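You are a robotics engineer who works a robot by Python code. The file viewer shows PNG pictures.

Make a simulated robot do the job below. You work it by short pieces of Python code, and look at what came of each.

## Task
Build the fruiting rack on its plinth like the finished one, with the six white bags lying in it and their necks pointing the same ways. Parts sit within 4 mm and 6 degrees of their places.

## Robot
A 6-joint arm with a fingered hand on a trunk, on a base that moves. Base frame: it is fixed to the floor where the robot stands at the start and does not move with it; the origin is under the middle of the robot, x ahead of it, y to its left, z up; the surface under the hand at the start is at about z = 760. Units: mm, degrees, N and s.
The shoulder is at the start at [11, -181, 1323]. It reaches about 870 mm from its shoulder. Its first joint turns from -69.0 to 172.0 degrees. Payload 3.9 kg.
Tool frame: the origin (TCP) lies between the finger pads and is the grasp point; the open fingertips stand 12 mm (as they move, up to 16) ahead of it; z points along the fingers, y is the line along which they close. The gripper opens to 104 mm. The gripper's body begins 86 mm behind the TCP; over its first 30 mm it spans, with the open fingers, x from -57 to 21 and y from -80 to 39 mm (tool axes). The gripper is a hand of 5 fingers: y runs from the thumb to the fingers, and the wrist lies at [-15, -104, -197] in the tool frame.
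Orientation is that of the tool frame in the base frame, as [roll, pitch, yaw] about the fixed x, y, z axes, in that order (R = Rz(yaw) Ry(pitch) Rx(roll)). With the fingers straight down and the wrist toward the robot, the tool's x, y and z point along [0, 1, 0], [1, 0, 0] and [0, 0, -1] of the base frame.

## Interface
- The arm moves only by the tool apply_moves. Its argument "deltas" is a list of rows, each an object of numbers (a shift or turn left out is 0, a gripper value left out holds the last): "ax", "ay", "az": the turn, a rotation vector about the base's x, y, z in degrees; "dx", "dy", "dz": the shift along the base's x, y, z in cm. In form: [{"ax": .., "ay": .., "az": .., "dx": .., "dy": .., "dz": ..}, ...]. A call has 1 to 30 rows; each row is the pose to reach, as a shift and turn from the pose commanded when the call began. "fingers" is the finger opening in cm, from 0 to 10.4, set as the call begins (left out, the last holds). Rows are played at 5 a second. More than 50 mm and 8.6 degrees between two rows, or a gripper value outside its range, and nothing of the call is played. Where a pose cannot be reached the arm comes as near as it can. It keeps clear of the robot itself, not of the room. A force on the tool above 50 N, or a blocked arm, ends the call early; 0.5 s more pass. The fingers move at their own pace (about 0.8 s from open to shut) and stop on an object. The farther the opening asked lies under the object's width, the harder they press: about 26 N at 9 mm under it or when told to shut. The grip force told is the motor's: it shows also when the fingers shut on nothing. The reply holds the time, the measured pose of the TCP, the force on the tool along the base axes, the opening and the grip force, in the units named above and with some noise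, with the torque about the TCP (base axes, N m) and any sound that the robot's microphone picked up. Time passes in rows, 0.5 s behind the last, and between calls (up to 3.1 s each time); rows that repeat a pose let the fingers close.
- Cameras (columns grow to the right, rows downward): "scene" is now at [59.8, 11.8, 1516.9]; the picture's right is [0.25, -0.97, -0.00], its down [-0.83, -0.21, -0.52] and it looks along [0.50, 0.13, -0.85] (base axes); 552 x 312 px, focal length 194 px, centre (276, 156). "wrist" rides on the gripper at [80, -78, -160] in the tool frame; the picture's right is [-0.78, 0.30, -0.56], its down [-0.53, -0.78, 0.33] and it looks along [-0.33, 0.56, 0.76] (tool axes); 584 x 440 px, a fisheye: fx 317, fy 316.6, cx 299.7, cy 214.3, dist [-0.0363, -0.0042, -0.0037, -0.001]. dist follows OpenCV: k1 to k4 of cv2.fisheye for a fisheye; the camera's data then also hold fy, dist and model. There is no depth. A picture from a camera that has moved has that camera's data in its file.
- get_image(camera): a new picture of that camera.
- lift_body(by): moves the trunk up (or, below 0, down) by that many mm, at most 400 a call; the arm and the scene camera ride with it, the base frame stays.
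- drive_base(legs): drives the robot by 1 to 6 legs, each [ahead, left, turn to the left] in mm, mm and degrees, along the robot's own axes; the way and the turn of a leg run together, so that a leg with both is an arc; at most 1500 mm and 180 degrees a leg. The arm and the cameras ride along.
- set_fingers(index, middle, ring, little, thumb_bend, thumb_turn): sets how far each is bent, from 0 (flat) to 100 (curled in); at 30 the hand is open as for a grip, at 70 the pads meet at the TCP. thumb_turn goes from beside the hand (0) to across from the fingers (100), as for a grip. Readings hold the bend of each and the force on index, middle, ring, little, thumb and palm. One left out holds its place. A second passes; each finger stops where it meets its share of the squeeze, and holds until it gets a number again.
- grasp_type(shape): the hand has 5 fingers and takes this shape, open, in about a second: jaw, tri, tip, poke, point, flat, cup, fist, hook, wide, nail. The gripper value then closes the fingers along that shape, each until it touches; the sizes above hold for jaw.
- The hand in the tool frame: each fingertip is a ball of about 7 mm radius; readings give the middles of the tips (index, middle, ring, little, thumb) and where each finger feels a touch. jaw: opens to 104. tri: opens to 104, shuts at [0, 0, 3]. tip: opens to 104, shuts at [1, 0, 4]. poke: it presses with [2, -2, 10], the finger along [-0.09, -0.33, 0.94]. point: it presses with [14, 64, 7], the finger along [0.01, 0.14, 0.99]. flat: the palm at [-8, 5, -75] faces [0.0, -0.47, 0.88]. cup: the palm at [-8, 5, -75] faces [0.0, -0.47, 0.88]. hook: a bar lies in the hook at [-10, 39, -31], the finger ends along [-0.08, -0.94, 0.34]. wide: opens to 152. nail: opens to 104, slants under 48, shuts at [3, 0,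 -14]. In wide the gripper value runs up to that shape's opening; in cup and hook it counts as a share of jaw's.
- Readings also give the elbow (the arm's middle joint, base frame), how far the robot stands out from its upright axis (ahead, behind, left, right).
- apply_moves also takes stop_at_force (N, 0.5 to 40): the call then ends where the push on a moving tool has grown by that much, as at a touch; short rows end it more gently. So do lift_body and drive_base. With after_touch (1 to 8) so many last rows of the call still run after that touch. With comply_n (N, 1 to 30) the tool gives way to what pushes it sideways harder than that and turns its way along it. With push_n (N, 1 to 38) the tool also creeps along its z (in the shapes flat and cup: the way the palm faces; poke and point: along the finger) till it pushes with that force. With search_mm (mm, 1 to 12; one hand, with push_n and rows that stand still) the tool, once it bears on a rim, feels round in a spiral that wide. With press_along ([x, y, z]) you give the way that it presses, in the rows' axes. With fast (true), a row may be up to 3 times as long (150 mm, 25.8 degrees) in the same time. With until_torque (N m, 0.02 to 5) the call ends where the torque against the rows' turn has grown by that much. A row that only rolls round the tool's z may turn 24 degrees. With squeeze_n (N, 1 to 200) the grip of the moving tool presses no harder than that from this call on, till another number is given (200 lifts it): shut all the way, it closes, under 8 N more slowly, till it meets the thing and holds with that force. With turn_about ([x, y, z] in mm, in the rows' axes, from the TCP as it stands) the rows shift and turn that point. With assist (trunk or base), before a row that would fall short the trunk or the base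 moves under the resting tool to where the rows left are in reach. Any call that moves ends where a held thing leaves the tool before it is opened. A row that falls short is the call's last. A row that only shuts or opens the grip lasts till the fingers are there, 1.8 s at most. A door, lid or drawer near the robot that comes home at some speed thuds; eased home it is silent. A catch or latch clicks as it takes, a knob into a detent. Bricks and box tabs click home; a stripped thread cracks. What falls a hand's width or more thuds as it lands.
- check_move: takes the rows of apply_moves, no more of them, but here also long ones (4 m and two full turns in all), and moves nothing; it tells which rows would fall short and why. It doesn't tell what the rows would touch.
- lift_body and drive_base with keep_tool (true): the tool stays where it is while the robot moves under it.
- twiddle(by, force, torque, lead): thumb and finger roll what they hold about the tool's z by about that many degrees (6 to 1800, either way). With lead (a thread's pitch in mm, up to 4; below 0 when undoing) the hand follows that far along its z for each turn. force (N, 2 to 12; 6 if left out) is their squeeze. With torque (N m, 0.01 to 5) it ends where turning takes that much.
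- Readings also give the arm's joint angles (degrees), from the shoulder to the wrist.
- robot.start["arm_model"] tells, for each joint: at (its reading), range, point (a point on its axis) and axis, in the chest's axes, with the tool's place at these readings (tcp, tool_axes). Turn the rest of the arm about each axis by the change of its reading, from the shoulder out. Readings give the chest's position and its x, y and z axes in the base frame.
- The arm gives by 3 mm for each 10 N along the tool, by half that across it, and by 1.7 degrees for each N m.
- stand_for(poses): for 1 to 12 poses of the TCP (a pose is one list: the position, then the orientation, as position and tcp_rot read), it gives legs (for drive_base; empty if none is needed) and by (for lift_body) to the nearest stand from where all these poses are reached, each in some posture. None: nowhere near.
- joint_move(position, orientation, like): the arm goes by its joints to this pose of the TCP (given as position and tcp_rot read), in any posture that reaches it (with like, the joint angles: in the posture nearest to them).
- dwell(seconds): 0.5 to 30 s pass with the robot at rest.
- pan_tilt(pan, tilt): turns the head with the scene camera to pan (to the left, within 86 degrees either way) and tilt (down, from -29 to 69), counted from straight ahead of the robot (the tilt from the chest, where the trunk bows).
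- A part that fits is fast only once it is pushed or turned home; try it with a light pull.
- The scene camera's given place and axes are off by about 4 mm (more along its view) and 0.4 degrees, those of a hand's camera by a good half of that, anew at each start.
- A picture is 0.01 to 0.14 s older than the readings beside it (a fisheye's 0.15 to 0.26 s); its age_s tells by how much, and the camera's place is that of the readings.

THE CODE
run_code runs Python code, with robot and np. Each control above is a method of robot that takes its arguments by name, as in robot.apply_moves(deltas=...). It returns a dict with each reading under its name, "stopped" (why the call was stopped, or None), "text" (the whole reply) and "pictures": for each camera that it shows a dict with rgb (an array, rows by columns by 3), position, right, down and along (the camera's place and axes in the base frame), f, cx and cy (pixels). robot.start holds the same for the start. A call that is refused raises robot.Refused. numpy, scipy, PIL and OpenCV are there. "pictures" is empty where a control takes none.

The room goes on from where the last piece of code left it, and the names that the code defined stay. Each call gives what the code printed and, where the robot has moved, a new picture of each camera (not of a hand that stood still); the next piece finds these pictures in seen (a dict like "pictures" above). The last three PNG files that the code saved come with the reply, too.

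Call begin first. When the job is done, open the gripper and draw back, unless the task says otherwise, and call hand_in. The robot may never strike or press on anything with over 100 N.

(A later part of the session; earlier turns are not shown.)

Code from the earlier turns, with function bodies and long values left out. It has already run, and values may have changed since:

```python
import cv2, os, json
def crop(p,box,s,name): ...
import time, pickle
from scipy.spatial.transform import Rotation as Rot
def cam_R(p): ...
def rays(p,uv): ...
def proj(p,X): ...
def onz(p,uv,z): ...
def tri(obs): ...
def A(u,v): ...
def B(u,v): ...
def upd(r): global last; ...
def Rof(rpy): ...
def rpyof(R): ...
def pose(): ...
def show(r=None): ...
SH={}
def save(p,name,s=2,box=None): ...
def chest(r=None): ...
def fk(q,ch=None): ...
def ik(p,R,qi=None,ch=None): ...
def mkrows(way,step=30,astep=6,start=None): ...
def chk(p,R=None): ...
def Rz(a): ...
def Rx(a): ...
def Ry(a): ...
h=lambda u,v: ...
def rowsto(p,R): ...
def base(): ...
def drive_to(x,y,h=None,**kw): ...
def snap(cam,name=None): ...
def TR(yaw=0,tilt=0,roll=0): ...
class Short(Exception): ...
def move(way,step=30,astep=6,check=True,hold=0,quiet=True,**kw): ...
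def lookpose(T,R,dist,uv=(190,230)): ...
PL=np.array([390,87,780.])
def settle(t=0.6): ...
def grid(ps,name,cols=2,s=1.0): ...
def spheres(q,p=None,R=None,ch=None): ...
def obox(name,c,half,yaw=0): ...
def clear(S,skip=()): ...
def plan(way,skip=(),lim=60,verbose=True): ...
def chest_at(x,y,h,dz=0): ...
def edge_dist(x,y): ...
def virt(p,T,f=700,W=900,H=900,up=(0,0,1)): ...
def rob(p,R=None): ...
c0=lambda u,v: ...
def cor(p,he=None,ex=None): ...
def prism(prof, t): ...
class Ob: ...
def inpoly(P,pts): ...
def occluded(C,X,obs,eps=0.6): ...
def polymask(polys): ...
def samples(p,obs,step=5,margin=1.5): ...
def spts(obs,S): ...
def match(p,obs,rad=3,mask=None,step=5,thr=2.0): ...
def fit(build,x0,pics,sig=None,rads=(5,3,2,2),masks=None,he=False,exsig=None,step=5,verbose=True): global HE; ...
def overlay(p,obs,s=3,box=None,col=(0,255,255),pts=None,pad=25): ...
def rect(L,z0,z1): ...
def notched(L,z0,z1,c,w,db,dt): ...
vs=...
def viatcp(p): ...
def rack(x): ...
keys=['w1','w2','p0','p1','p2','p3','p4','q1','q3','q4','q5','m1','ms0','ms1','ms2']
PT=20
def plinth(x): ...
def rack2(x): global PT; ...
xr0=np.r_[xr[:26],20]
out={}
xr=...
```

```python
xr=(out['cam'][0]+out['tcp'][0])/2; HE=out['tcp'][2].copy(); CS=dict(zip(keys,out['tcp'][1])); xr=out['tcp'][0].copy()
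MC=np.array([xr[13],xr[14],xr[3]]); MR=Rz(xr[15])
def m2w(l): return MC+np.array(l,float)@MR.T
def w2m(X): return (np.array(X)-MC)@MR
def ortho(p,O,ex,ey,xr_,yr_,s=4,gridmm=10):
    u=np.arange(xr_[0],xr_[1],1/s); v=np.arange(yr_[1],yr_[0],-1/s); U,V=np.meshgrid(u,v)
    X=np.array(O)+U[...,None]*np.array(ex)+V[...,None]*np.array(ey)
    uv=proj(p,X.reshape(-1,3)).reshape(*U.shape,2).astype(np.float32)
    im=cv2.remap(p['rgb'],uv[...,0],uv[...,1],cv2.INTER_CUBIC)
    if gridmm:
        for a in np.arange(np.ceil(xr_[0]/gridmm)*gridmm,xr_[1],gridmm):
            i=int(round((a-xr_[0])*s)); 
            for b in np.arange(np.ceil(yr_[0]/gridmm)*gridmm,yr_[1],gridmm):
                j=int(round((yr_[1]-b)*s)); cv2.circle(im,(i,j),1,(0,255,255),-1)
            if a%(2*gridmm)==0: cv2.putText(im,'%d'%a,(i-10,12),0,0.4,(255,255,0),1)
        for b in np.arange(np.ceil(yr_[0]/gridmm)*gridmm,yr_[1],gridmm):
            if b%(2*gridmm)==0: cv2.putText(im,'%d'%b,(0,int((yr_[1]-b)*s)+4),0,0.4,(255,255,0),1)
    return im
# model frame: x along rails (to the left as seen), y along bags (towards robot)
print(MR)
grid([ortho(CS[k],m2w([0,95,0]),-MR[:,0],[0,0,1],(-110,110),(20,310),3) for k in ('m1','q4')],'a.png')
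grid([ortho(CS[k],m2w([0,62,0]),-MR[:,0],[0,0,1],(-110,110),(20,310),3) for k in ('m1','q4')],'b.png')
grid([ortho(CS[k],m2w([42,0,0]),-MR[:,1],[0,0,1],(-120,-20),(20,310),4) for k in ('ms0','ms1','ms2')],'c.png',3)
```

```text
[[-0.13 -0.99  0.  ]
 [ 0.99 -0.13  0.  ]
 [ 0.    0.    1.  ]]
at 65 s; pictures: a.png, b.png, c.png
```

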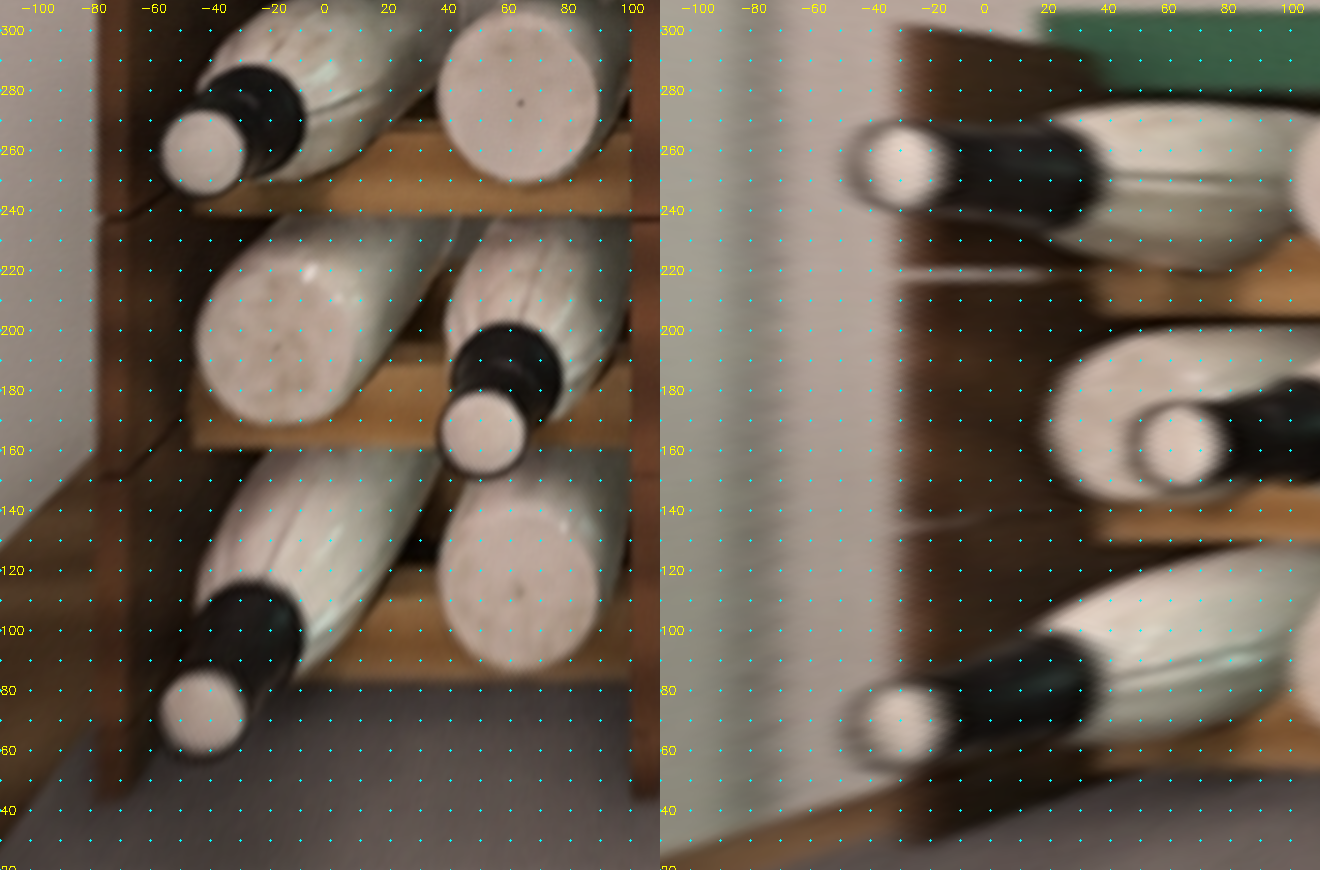

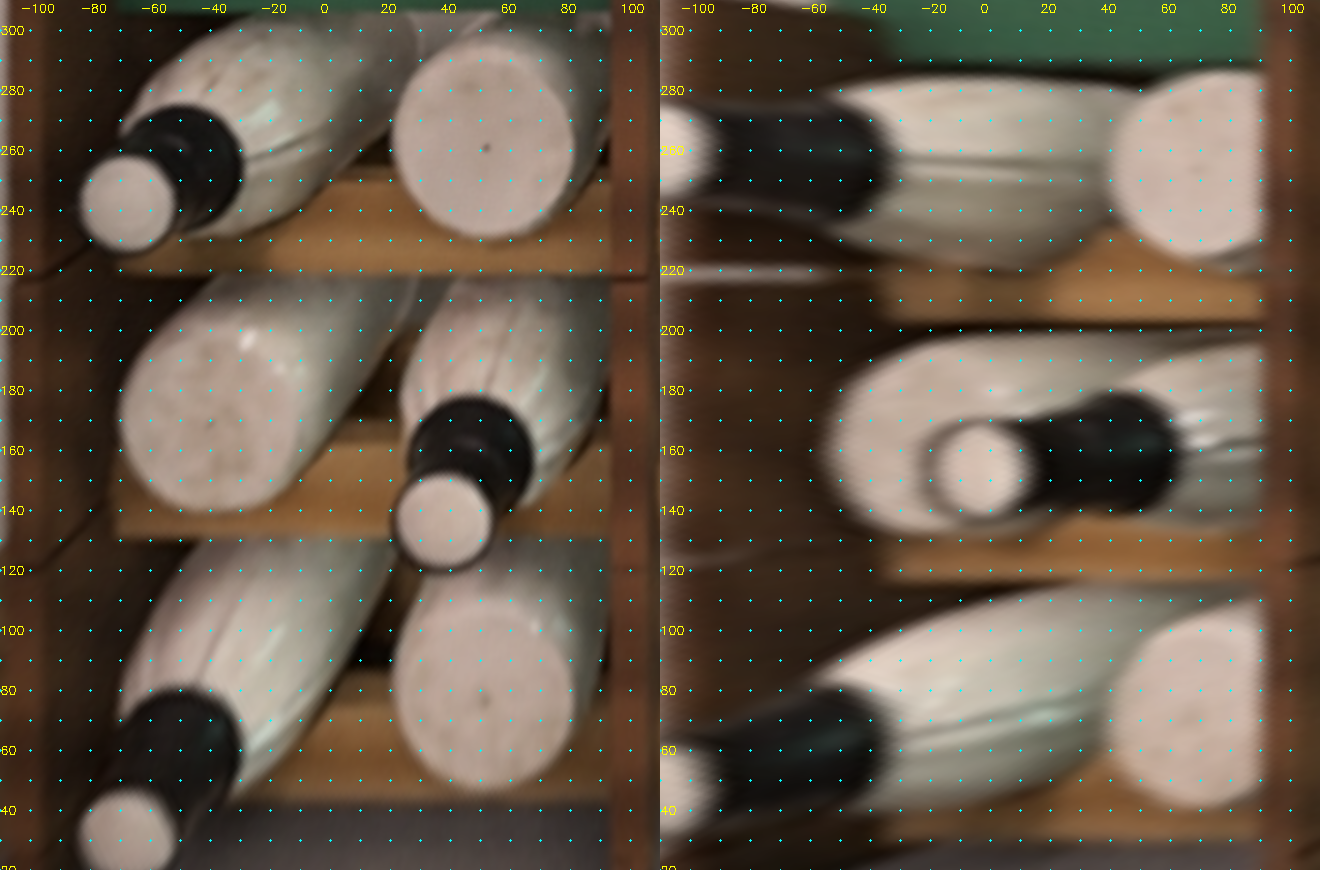

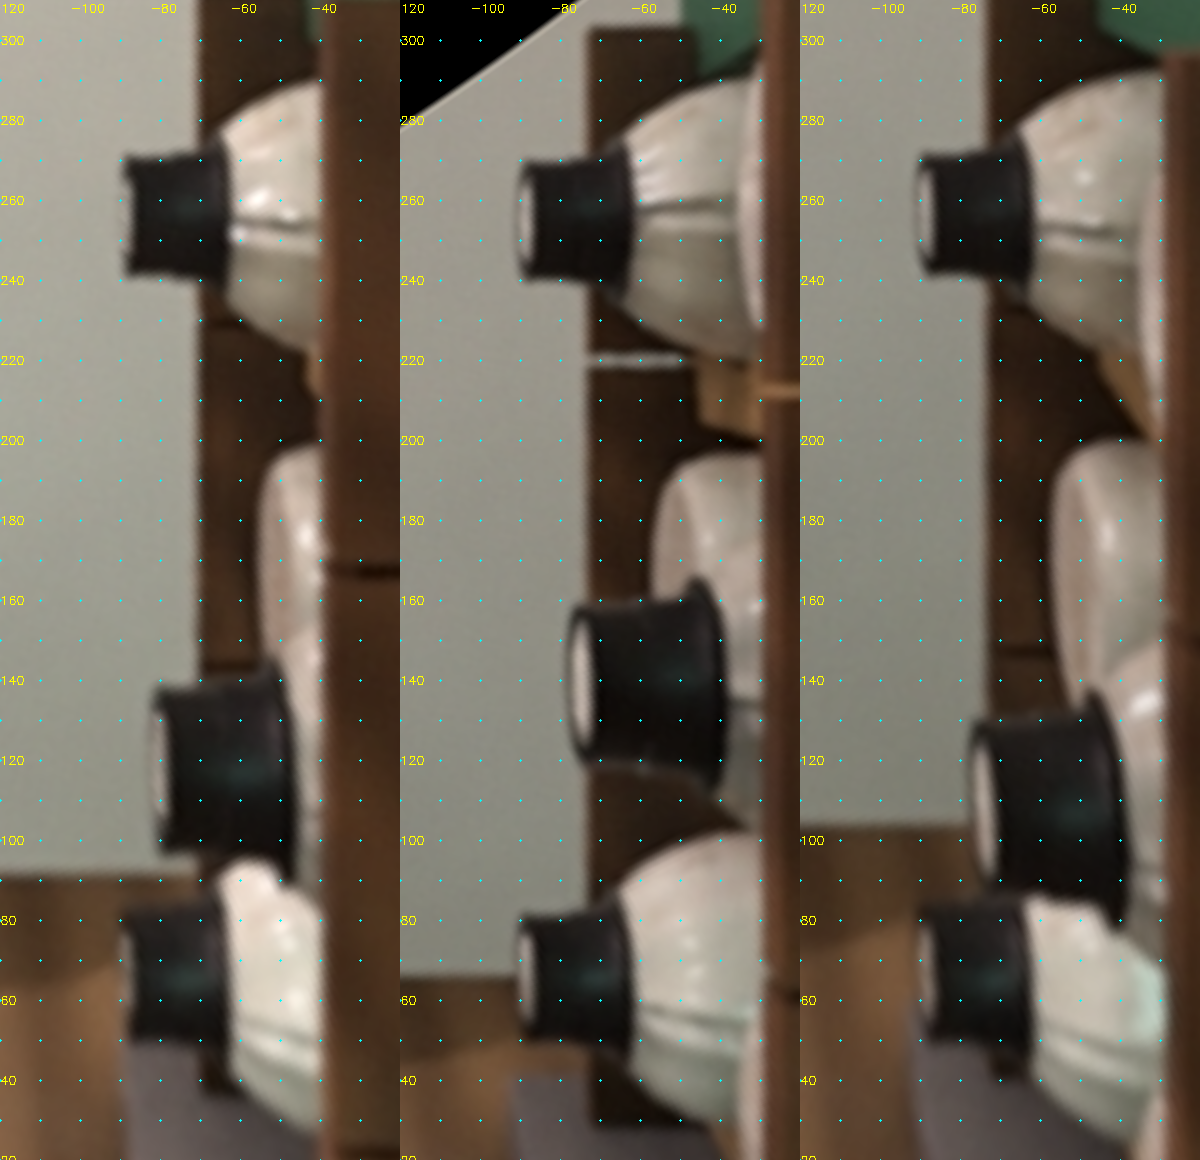

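```python
def tri3(lst):
    A=np.zeros((3,3));b=np.zeros(3); L=[]
    for p,X in lst:
        d=np.array(X)-p['position']; d/=np.linalg.norm(d); M=np.eye(3)-np.outer(d,d); A+=M; b+=M@p['position']; L.append((M,p['position']))
    X=np.linalg.solve(A,b); return X,[round(float(np.linalg.norm(M@(X-c))),1) for M,c in L]
F=lambda u,z,y:m2w([-u,y,z])
Sd=lambda u,z:m2w([42,-u,z])
for n,l in dict(cap3=[(CS['m1'],F(-42,259.5,95)),(CS['q4'],F(-28.5,254,95)),(CS['ms0'],Sd(-88.5,256)),(CS['ms1'],Sd(-89,255)),(CS['ms2'],Sd(-89,256.5))],
  cap1=[(CS['m1'],F(-42.5,73,95)),(CS['q4'],F(-28,68,95)),(CS['ms0'],Sd(-88.5,66.5)),(CS['ms1'],Sd(-88.5,65.5)),(CS['ms2'],Sd(-88.5,67))],
  cap2=[(CS['m1'],F(51.5,166,95)),(CS['q4'],F(63,161,95)),(CS['ms0'],Sd(-80,117.5)),(CS['ms1'],Sd(-75,139)),(CS['ms2'],Sd(-74,111))],
  base3=[(CS['m1'],F(52,261,62)),(CS['q4'],F(69,254,62))],base1=[(CS['m1'],F(51.5,76.5,62)),(CS['q4'],F(68,70,62))],
  base2=[(CS['m1'],F(-40,169,62)),(CS['ms1'],Sd(-52,163)),(CS['ms2'],Sd(-52,165))]).items():
    X,e=tri3(l); print(n,w2m(X),e)
print(tri([(CS['m1'],(74/2.6,737/2.6)),(CS['w2'],(38,161)),(CS['ms0'],(96/2,216/2))]))
print(tri([(CS['m1'],(198/2.6,945/2.6)),(CS['w2'],(128,214)),(CS['ms0'],(39/2,268/2))]))
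def store():
    pickle.dump(dict(SH=SH,HE=HE,xr=xr),open('store.pkl','wb'))
store()
move([([450,-32,1000],None),rob((480,-250,1030))]); show()
```

```text
cap3 [ 47.16  88.08 255.42] [0.5, 0.7, 0.2, 0.4, 0.3]
cap1 [48.06 87.58 62.99] [0.6, 0.9, 0.5, 0.2, 0.2]
cap2 [-48.19  87.8  159.68] [0.5, 0.5, 0.4, 0.5, 1.6]
base3 [-47.86  49.89 255.66] [0.1, 0.1]
base1 [-47.28  50.02  63.23] [0.1, 0.1]
base2 [ 47.09  51.21 161.98] [1.1, 0.3, 0.8]
(array([335.42, 394.83, 899.26]), [4.13104723192728, 4.997270909253821, 0.9061886564396696])
(array([346.11, 303.41, 898.18]), [4.798796583409635, 5.268161453618941, 0.7357940988904789])
t 67.5 pos [463.7, 69.1, 1029.4] rot [179.8, 0.0, 125.5] F [0.6, 0.0, 0.4] T [-0.04, 0.0, 0.01] gap 103.8 ff 0.1 [0.1, 0.1, 0.0, 0.0, 0.1, 0.1] stop None
   q [19.3, 6.4, 0.0, 118.6, 6.3, -100.3, 2.9] elbow [170.3, -99.0, 1021.7] base [-73.2, -5.3, 35.2] trunk [-425.0, 32.0]
at 67 s; pictures: scene, wrist
```

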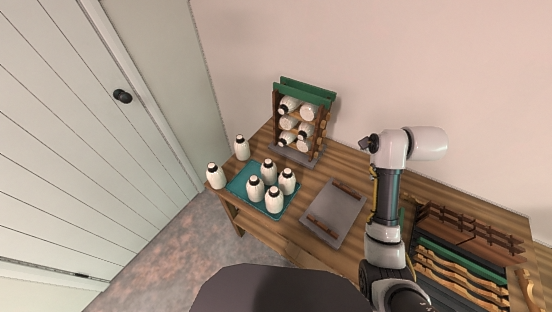

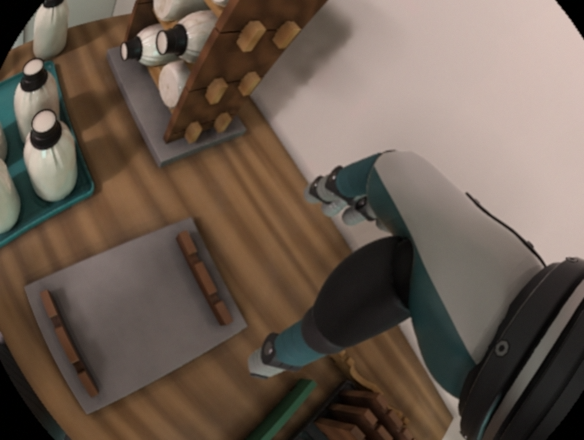

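```python
drive_to(-90,-60,5); settle(); show()
vs=[([380,-330,790],TR(5,0),340,(190,230)),([560,-330,820],TR(5,0),320,(190,200)),([450,-170,790],TR(0,0),320,(170,230)),([450,-400,790],TR(-40,0),340,(190,230)),([480,-540,790],TR(-50,10),330,(200,230)),([640,-300,790],TR(0,-10),330,(200,200)),([480,-330,800],TR(-20,25),340,(200,200))]
for i,(T,R,d,uv) in enumerate(vs):
    p=lookpose(T,R,d,uv); p[2]=max(p[2],930); w,em,t=plan((p,R))
    if min(v[0] for v in w.values())>25 and t.startswith('every'):
        move((p,R)); settle(); snap('wrist','t%d'%i)
ks=[k for k in SH if k[0]=='t']; print(ks)
grid([SH[k] for k in ks[:4]],'a.png',s=1.3)
if len(ks)>4: grid([SH[k] for k in ks[4:]],'b.png',s=1.3)
```

```text
t 70.7 pos [408.0, -270.9, 1029.0] rot [180.0, 0.1, 94.9] F [0.0, 0.4, -0.4] T [-0.02, 0.0, -0.02] gap 103.8 ff 0.1 [0.0, 0.0, 0.0, 0.0, 0.0, 0.1] stop None
   q [19.5, 6.2, 0.0, 118.4, 5.9, -100.5, 2.7] elbow [71.9, -262.3, 1022.8] base [-93.6, -60.1, 4.8] trunk [-425.0, 32.0]
plan [ 333. -389.  943.] q [-14.  49.   0. 122.  32. -64.  26.] ikerr 0 {} every row is in reach
plan [ 499. -407.  945.] q [ 26.  26.   0.  84.  26. -73.  -3.] ikerr 0 {} every row is in reach
plan [ 415. -243.  930.] q [ 12.  -2.   0. 107.  -5. -82.   4.] ikerr 0 {} every row is in reach
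plan [ 375. -408.  943.] q [  5.  20.   0. 110.  -6. -89.  46.] ikerr 0 {} every row is in reach
plan [ 395. -511.  930.] q [  4.  30.   0.  98. -10. -75.  60.] ikerr 0 {'shelf': (19, 6)} every row is in reach
plan [ 586. -363.  932.] q [ 56.  12.   0.  36.  10. -65.  -6.] ikerr 0 {} every row is in reach
plan [ 333. -343.  930.] q [-19.   7.   0. 120. -28. -48.  39.] ikerr 0 {} every row is in reach
['t0', 't1', 't2', 't3', 't5', 't6']
at 88 s; pictures: scene, wrist, a.png, b.png
```

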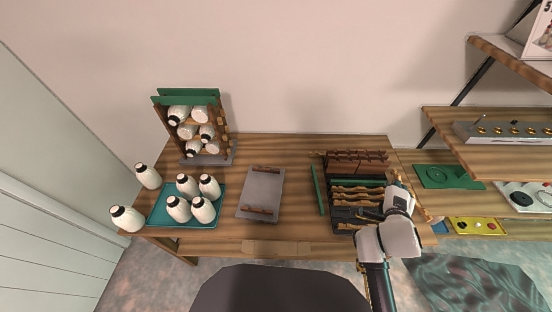

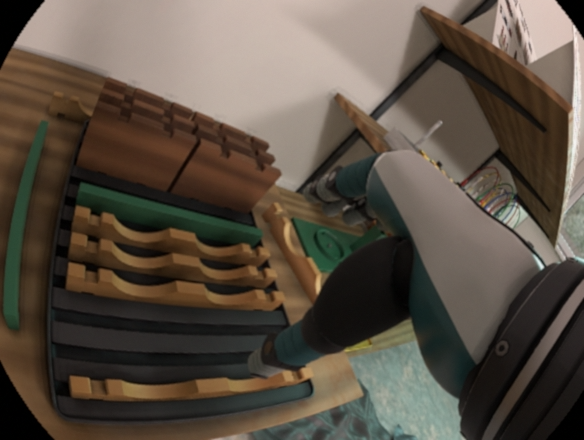

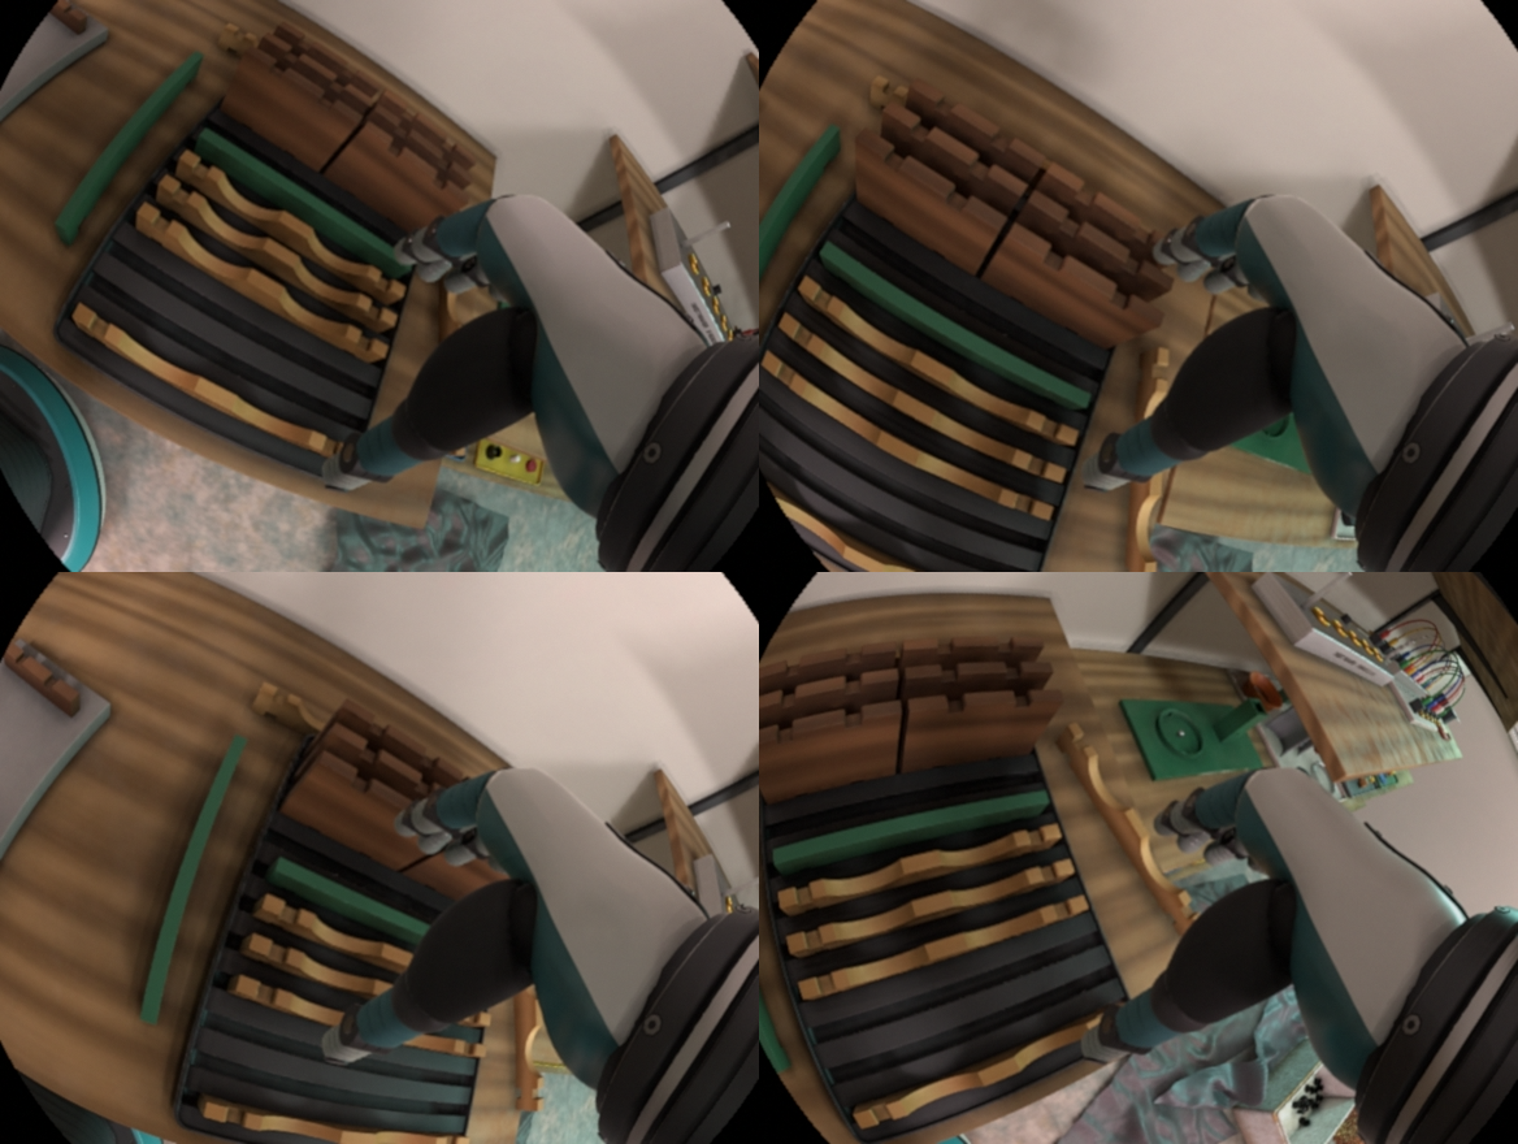

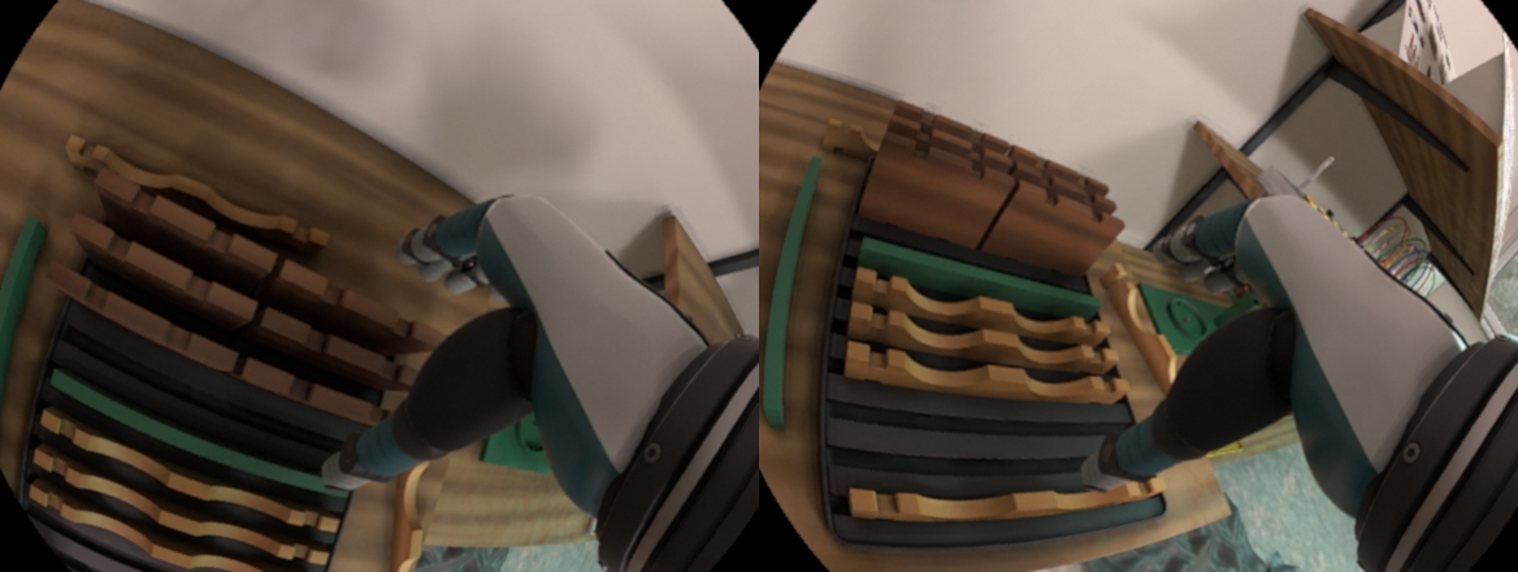

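```python
def C(k): return cor(viatcp(SH[k] if isinstance(k,str) else k))
def top(p,z,xr_,yr_,s=3,g=10):
    # picture: right = -y, up = +x ; labels are -y and x
    return ortho(p,[0,0,z],[0,-1,0],[1,0,0],(-yr_[1],-yr_[0]),xr_,s,g)
save(top(C('t0'),804,(250,620),(-560,-120),3),'a.png',1)
save(top(C('t5'),866,(520,740),(-520,-120),3),'b.png',1)
grid([top(C('t5'),800,(620,760),(-420,-100),3),top(C('t3'),800,(340,640),(-640,-460),3)],'c.png',2)
```

```text
at 88 s; pictures: a.png, b.png, c.png
```

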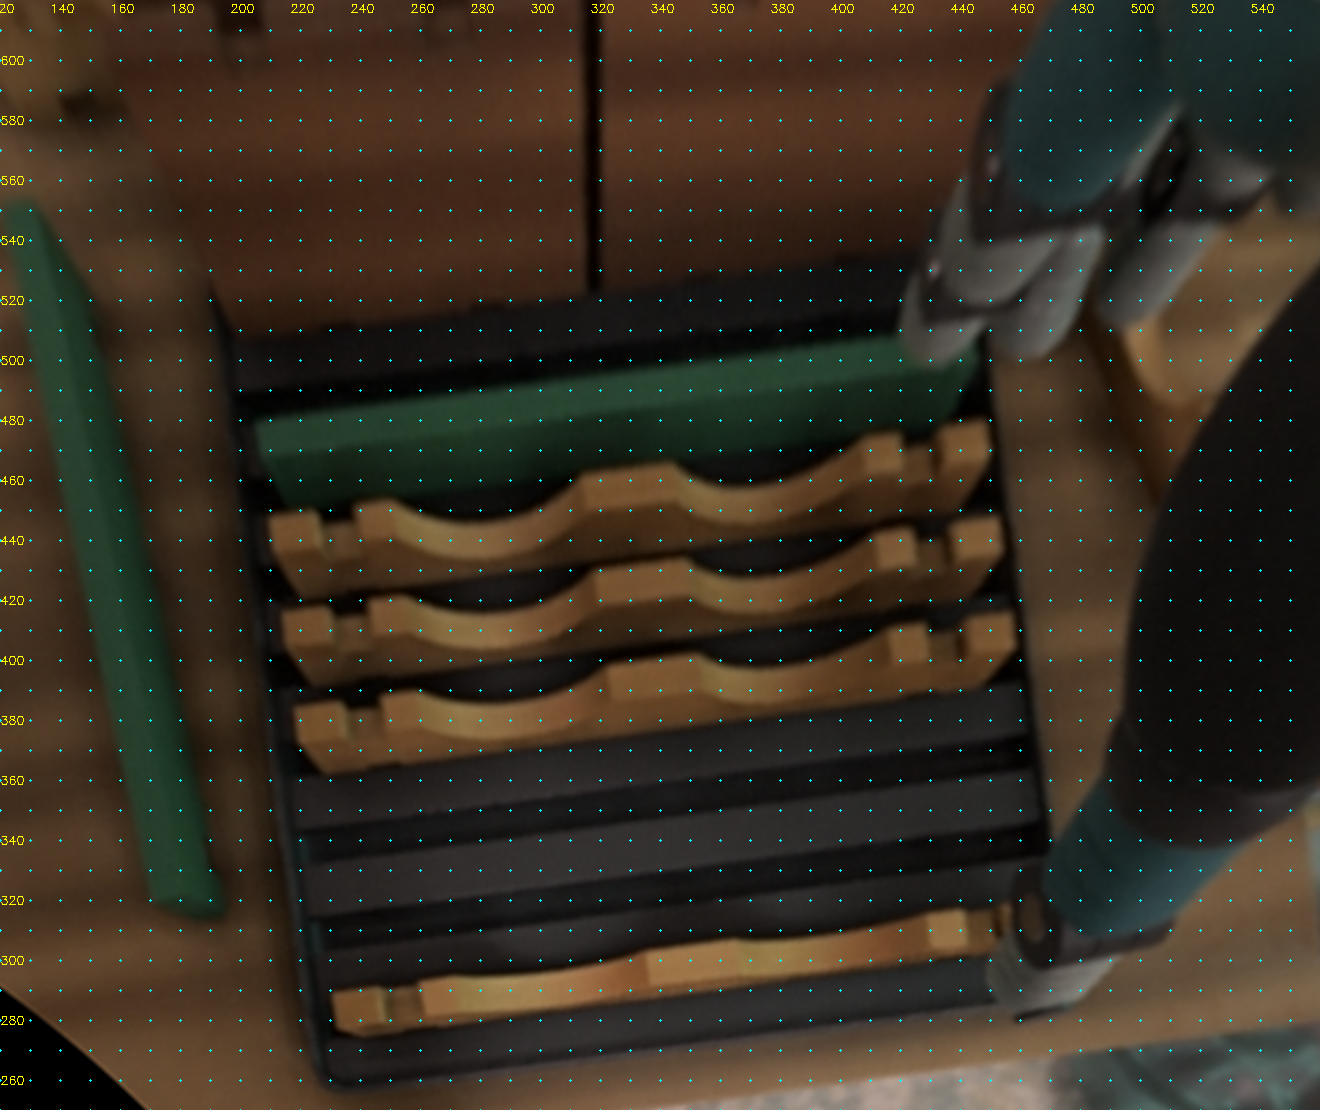

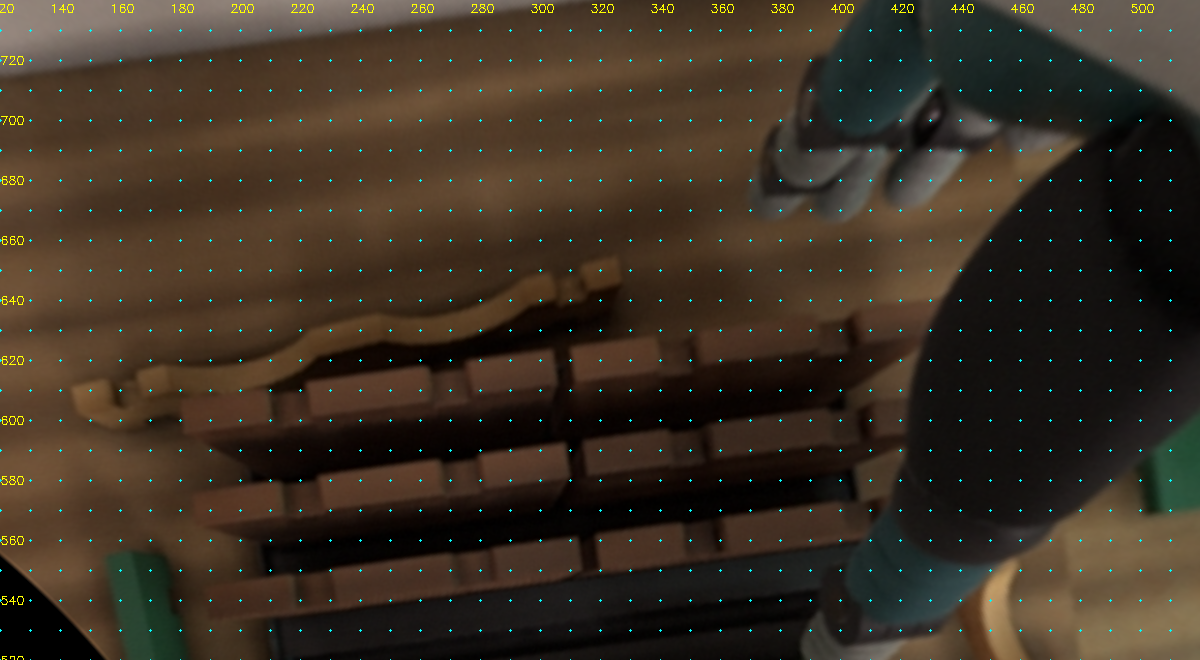

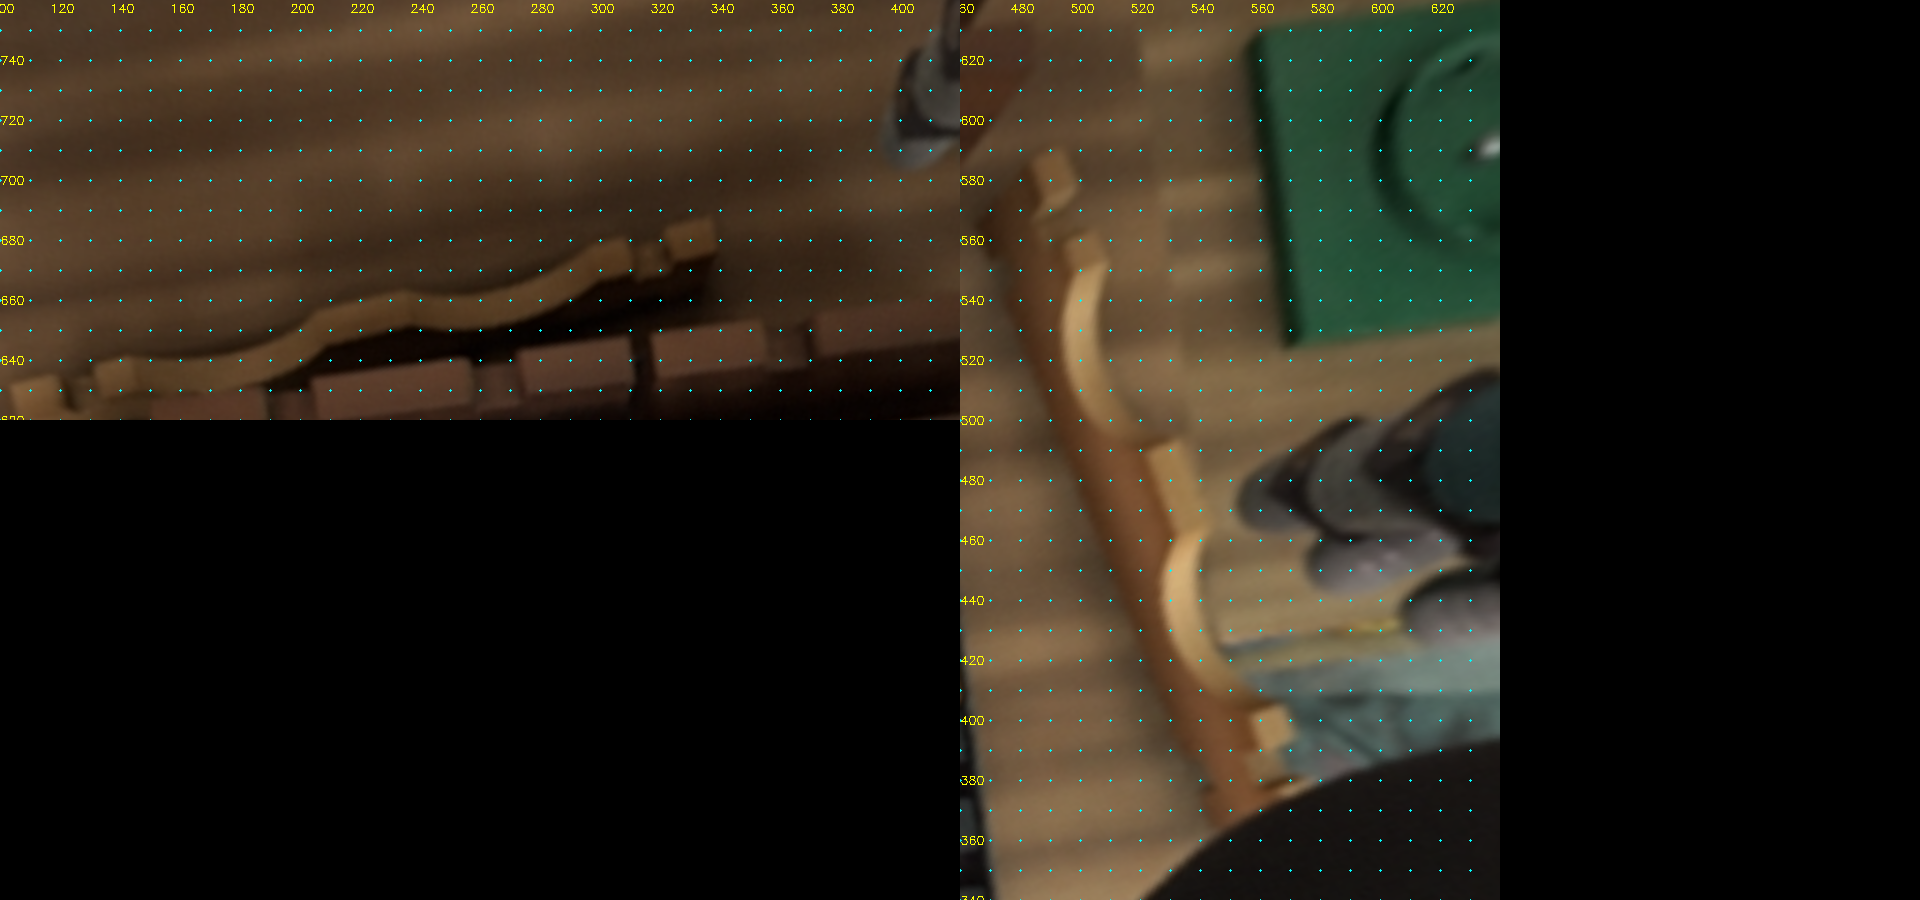

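```python
DIM=dict(rl=244,rh=33.5,nw=13.5,nd=8.5,sw=31.5,sd=13,t=12,pl=128.5,ph=95,pw=13.5,pd=8)
def railprof(D=None,saddle=True):
    D=D or DIM; L,H,w,d,sw,sd=D['rl'],D['rh'],D['nw'],D['nd'],D['sw'],D['sd']
    P=notched(L,-H,0,100,w,d,d if saddle else 0)
    if not saddle: return P
    Rr=(sw*sw+sd*sd)/(2*sd); a=np.arcsin(min(1,sw/Rr)); arc=[]
    for c in (47.5,-47.5): arc+=[(c+Rr*np.sin(t),Rr-sd-Rr*np.cos(t)) for t in np.linspace(a,-a,9)]
    return P[:15]+arc+P[15:]
def panelprof(D=None):
    D=D or DIM; return notched(D['pl'],-D['ph'],0,28,D['pw'],D['pd'],D['pd'])
def part(kind,pos,R,D=None,use=True):
    D=D or DIM
    return Ob(panelprof(D) if kind[0]=='P' else railprof(D,kind[0]=='R'),D['t'],pos,R,use)
PARTS=dict(R1=[298,-351,804,97.5],R2=[394,-338,804,97.5],R3=[426,-334,804,97.5],R4=[458,-330,804,97.5],G1=[490,-326,804,97.5],
 P1=[547,-251,866,97.5],P2=[564,-380,866,97.5],P3=[579,-247,866,97.5],P4=[596,-376,866,97.5],P5=[611,-243,866,97.5],P6=[628,-372,866,97.5],
 R5=[655,-221,798,103],R6=[477,-533,798,21.5],G2=[437,-150,798,11.5])
names=list(PARTS); dk=list(DIM)
def trayb(x):
    D=dict(zip(dk,x[4*len(names):])); obs=[part(n,x[4*i:4*i+3],Rz(x[4*i+3]),D) for i,n in enumerate(names)]
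    obs.append(Ob(rect(256,-14,0),360,[455,-330,780],Rz(97.5),use=False))
    return obs
xt0=np.r_[np.concatenate([PARTS[n] for n in names]),[DIM[k] for k in dk]]
TK=['t0','t1','t2','t3','t5','t6']; t=time.time()
xt,cs=fit(trayb,xt0,[viatcp(SH[k]) for k in TK],sig=[5]*56+[2]*len(dk),rads=(4,3,2),exsig=(0.7,0.1),step=8,verbose=False); print(time.time()-t)
for i,n in enumerate(names): print(n,xt[4*i:4*i+4])
print(dict(zip(dk,np.round(xt[56:],2))))
save(overlay(cs[0],trayb(xt),3),'a.png',1); save(overlay(cs[4],trayb(xt),3),'b.png',1); save(overlay(cs[3],trayb(xt),3),'c.png',1)
```

```text
54.05464792251587
R1 [ 298.83 -351.5   798.79   97.54]
R2 [ 395.55 -338.74  798.77   97.55]
R3 [ 427.76 -334.41  798.85   97.55]
R4 [ 460.02 -330.04  798.88   97.55]
G1 [ 492.13 -325.77  798.9    97.56]
P1 [ 547.72 -250.19  858.67   97.47]
P2 [ 562.25 -379.52  867.51   95.05]
P3 [ 580.09 -245.77  858.52   97.56]
P4 [ 597.96 -380.22  858.39   97.73]
P5 [ 612.44 -241.45  858.26   97.53]
P6 [ 630.14 -375.83  858.55   97.7 ]
R5 [ 656.57 -220.29  794.56  103.4 ]
R6 [ 478.31 -537.    795.15   21.56]
G2 [ 441.49 -146.22  794.64   12.31]
{'rl': np.float64(244.8), 'rh': np.float64(33.43), 'nw': np.float64(13.9), 'nd': np.float64(8.15), 'sw': np.float64(32.49), 'sd': np.float64(18.14), 't': np.float64(12.44), 'pl': np.float64(129.73), 'ph': np.float64(94.92), 'pw': np.float64(13.42), 'pd': np.float64(8.08)}
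at 88 s; pictures: a.png, b.png, c.png
```

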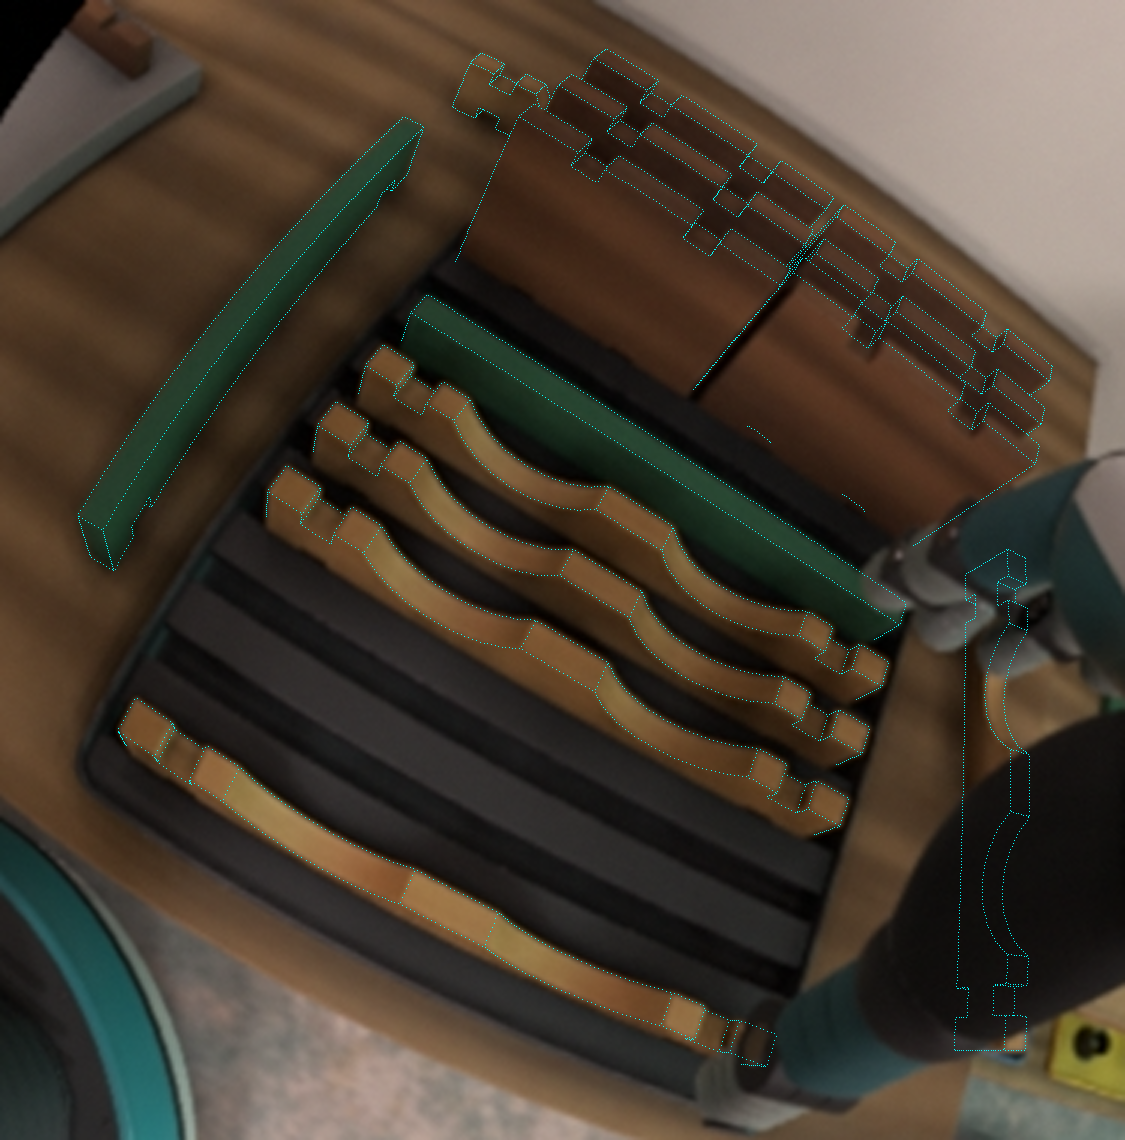

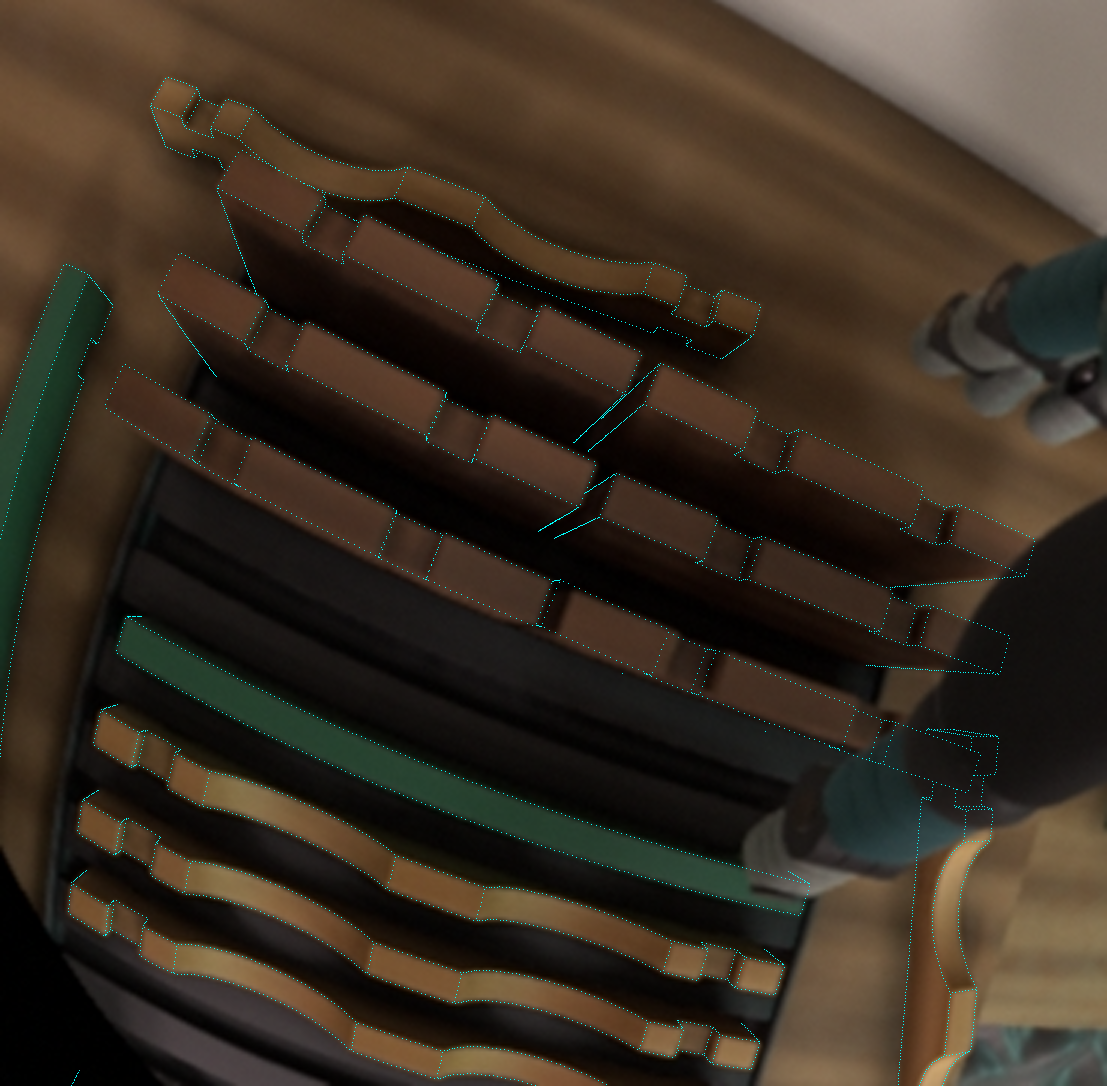

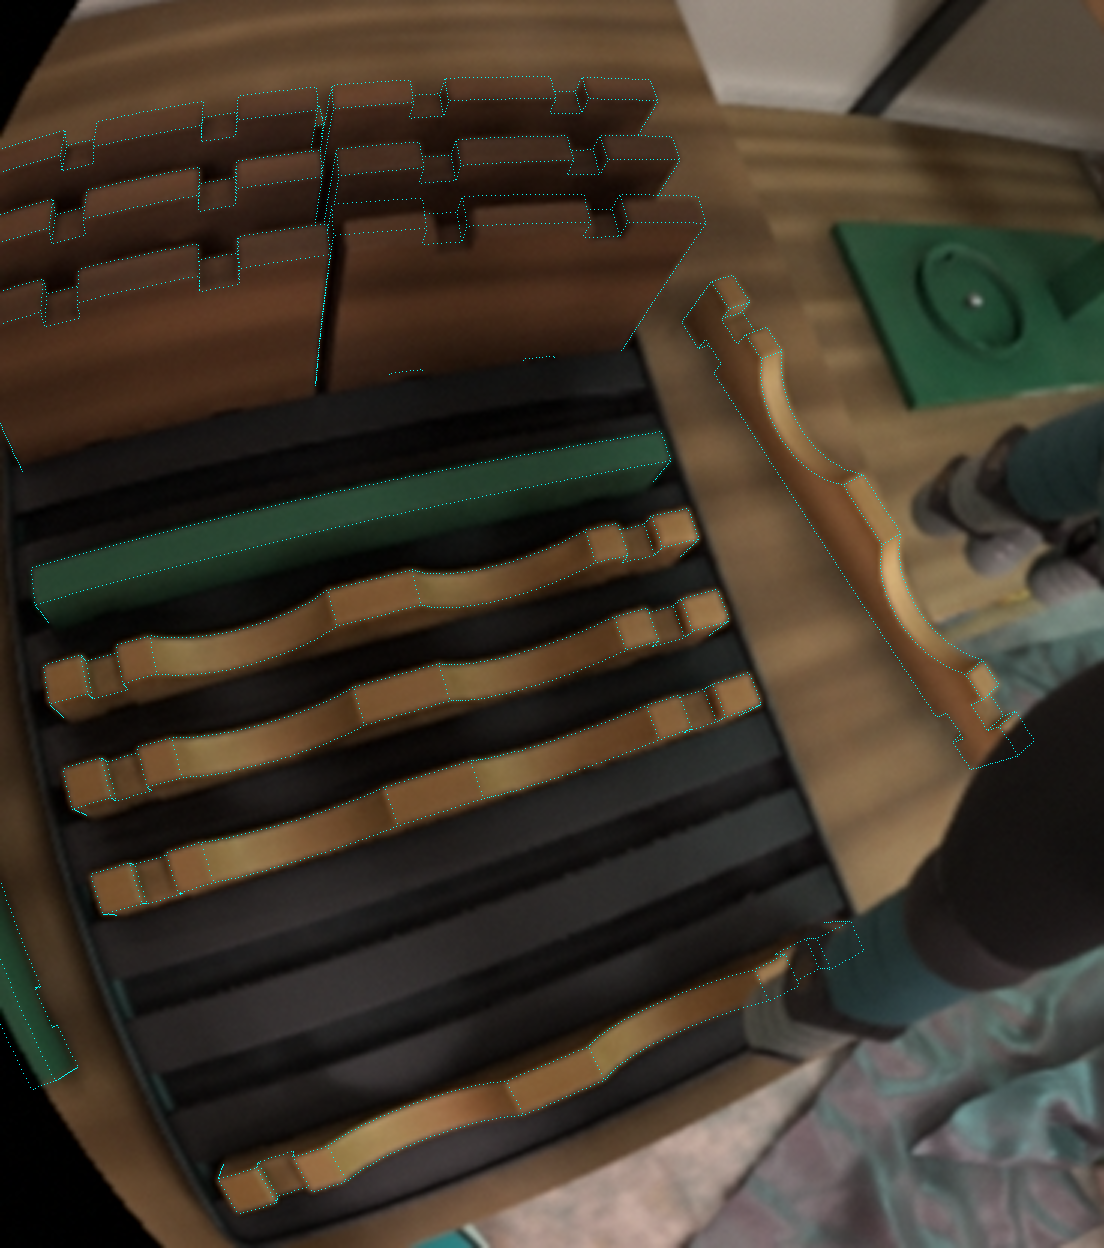

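```python
for i,n in enumerate(names): PARTS[n]=list(xt[4*i:4*i+4])
PARTS['P2']=[565.6,-384.6,858.5,97.6]
DIM.update(rl=244,rh=34,nw=13.6,nd=8,sw=32.4,sd=18,t=12,pl=129,ph=94,pw=13.6,pd=8)
move(([340,-330,930],TR(7.5)))
def grip(mm,n=4,**kw):
    return upd(robot.apply_moves(deltas=[{'fingers':mm/10}]+[{}]*(n-1),**kw))
try: r=grip(60)
except Exception as e: print(e)
ims=[]
for sh in ('jaw','tri'):
    r=upd(robot.grasp_type(shape=sh))
    for g in (104,85,72,50,30,22,12):
        r=grip(g); print(sh,g,r['finger_gap'],r['fingertips'],r['bend'])
        if g in (72,22): settle(); ims.append(snap('wrist','h_%s%d'%(sh,g)))
grid(ims,'a.png',s=1.3); show()
```

```text
a row must be an object with the names that the interface gives
Traceback (most recent call last):
  File "code26", line 14, in <module>
    r=grip(g); print(sh,g,r['finger_gap'],r['fingertips'],r['bend'])
  File "code26", line 7, in grip
    return upd(robot.apply_moves(deltas=[{'fingers':mm/10}]+[{}]*(n-1),**kw))
               ~~~~~~~~~~~~~~~~~^^^^^^^^^^^^^^^^^^^^^^^^^^^^^^^^^^^^^^^^^^^^
Refused: a row must be an object with the names that the interface gives
at 91 s; pictures: scene, wrist
```

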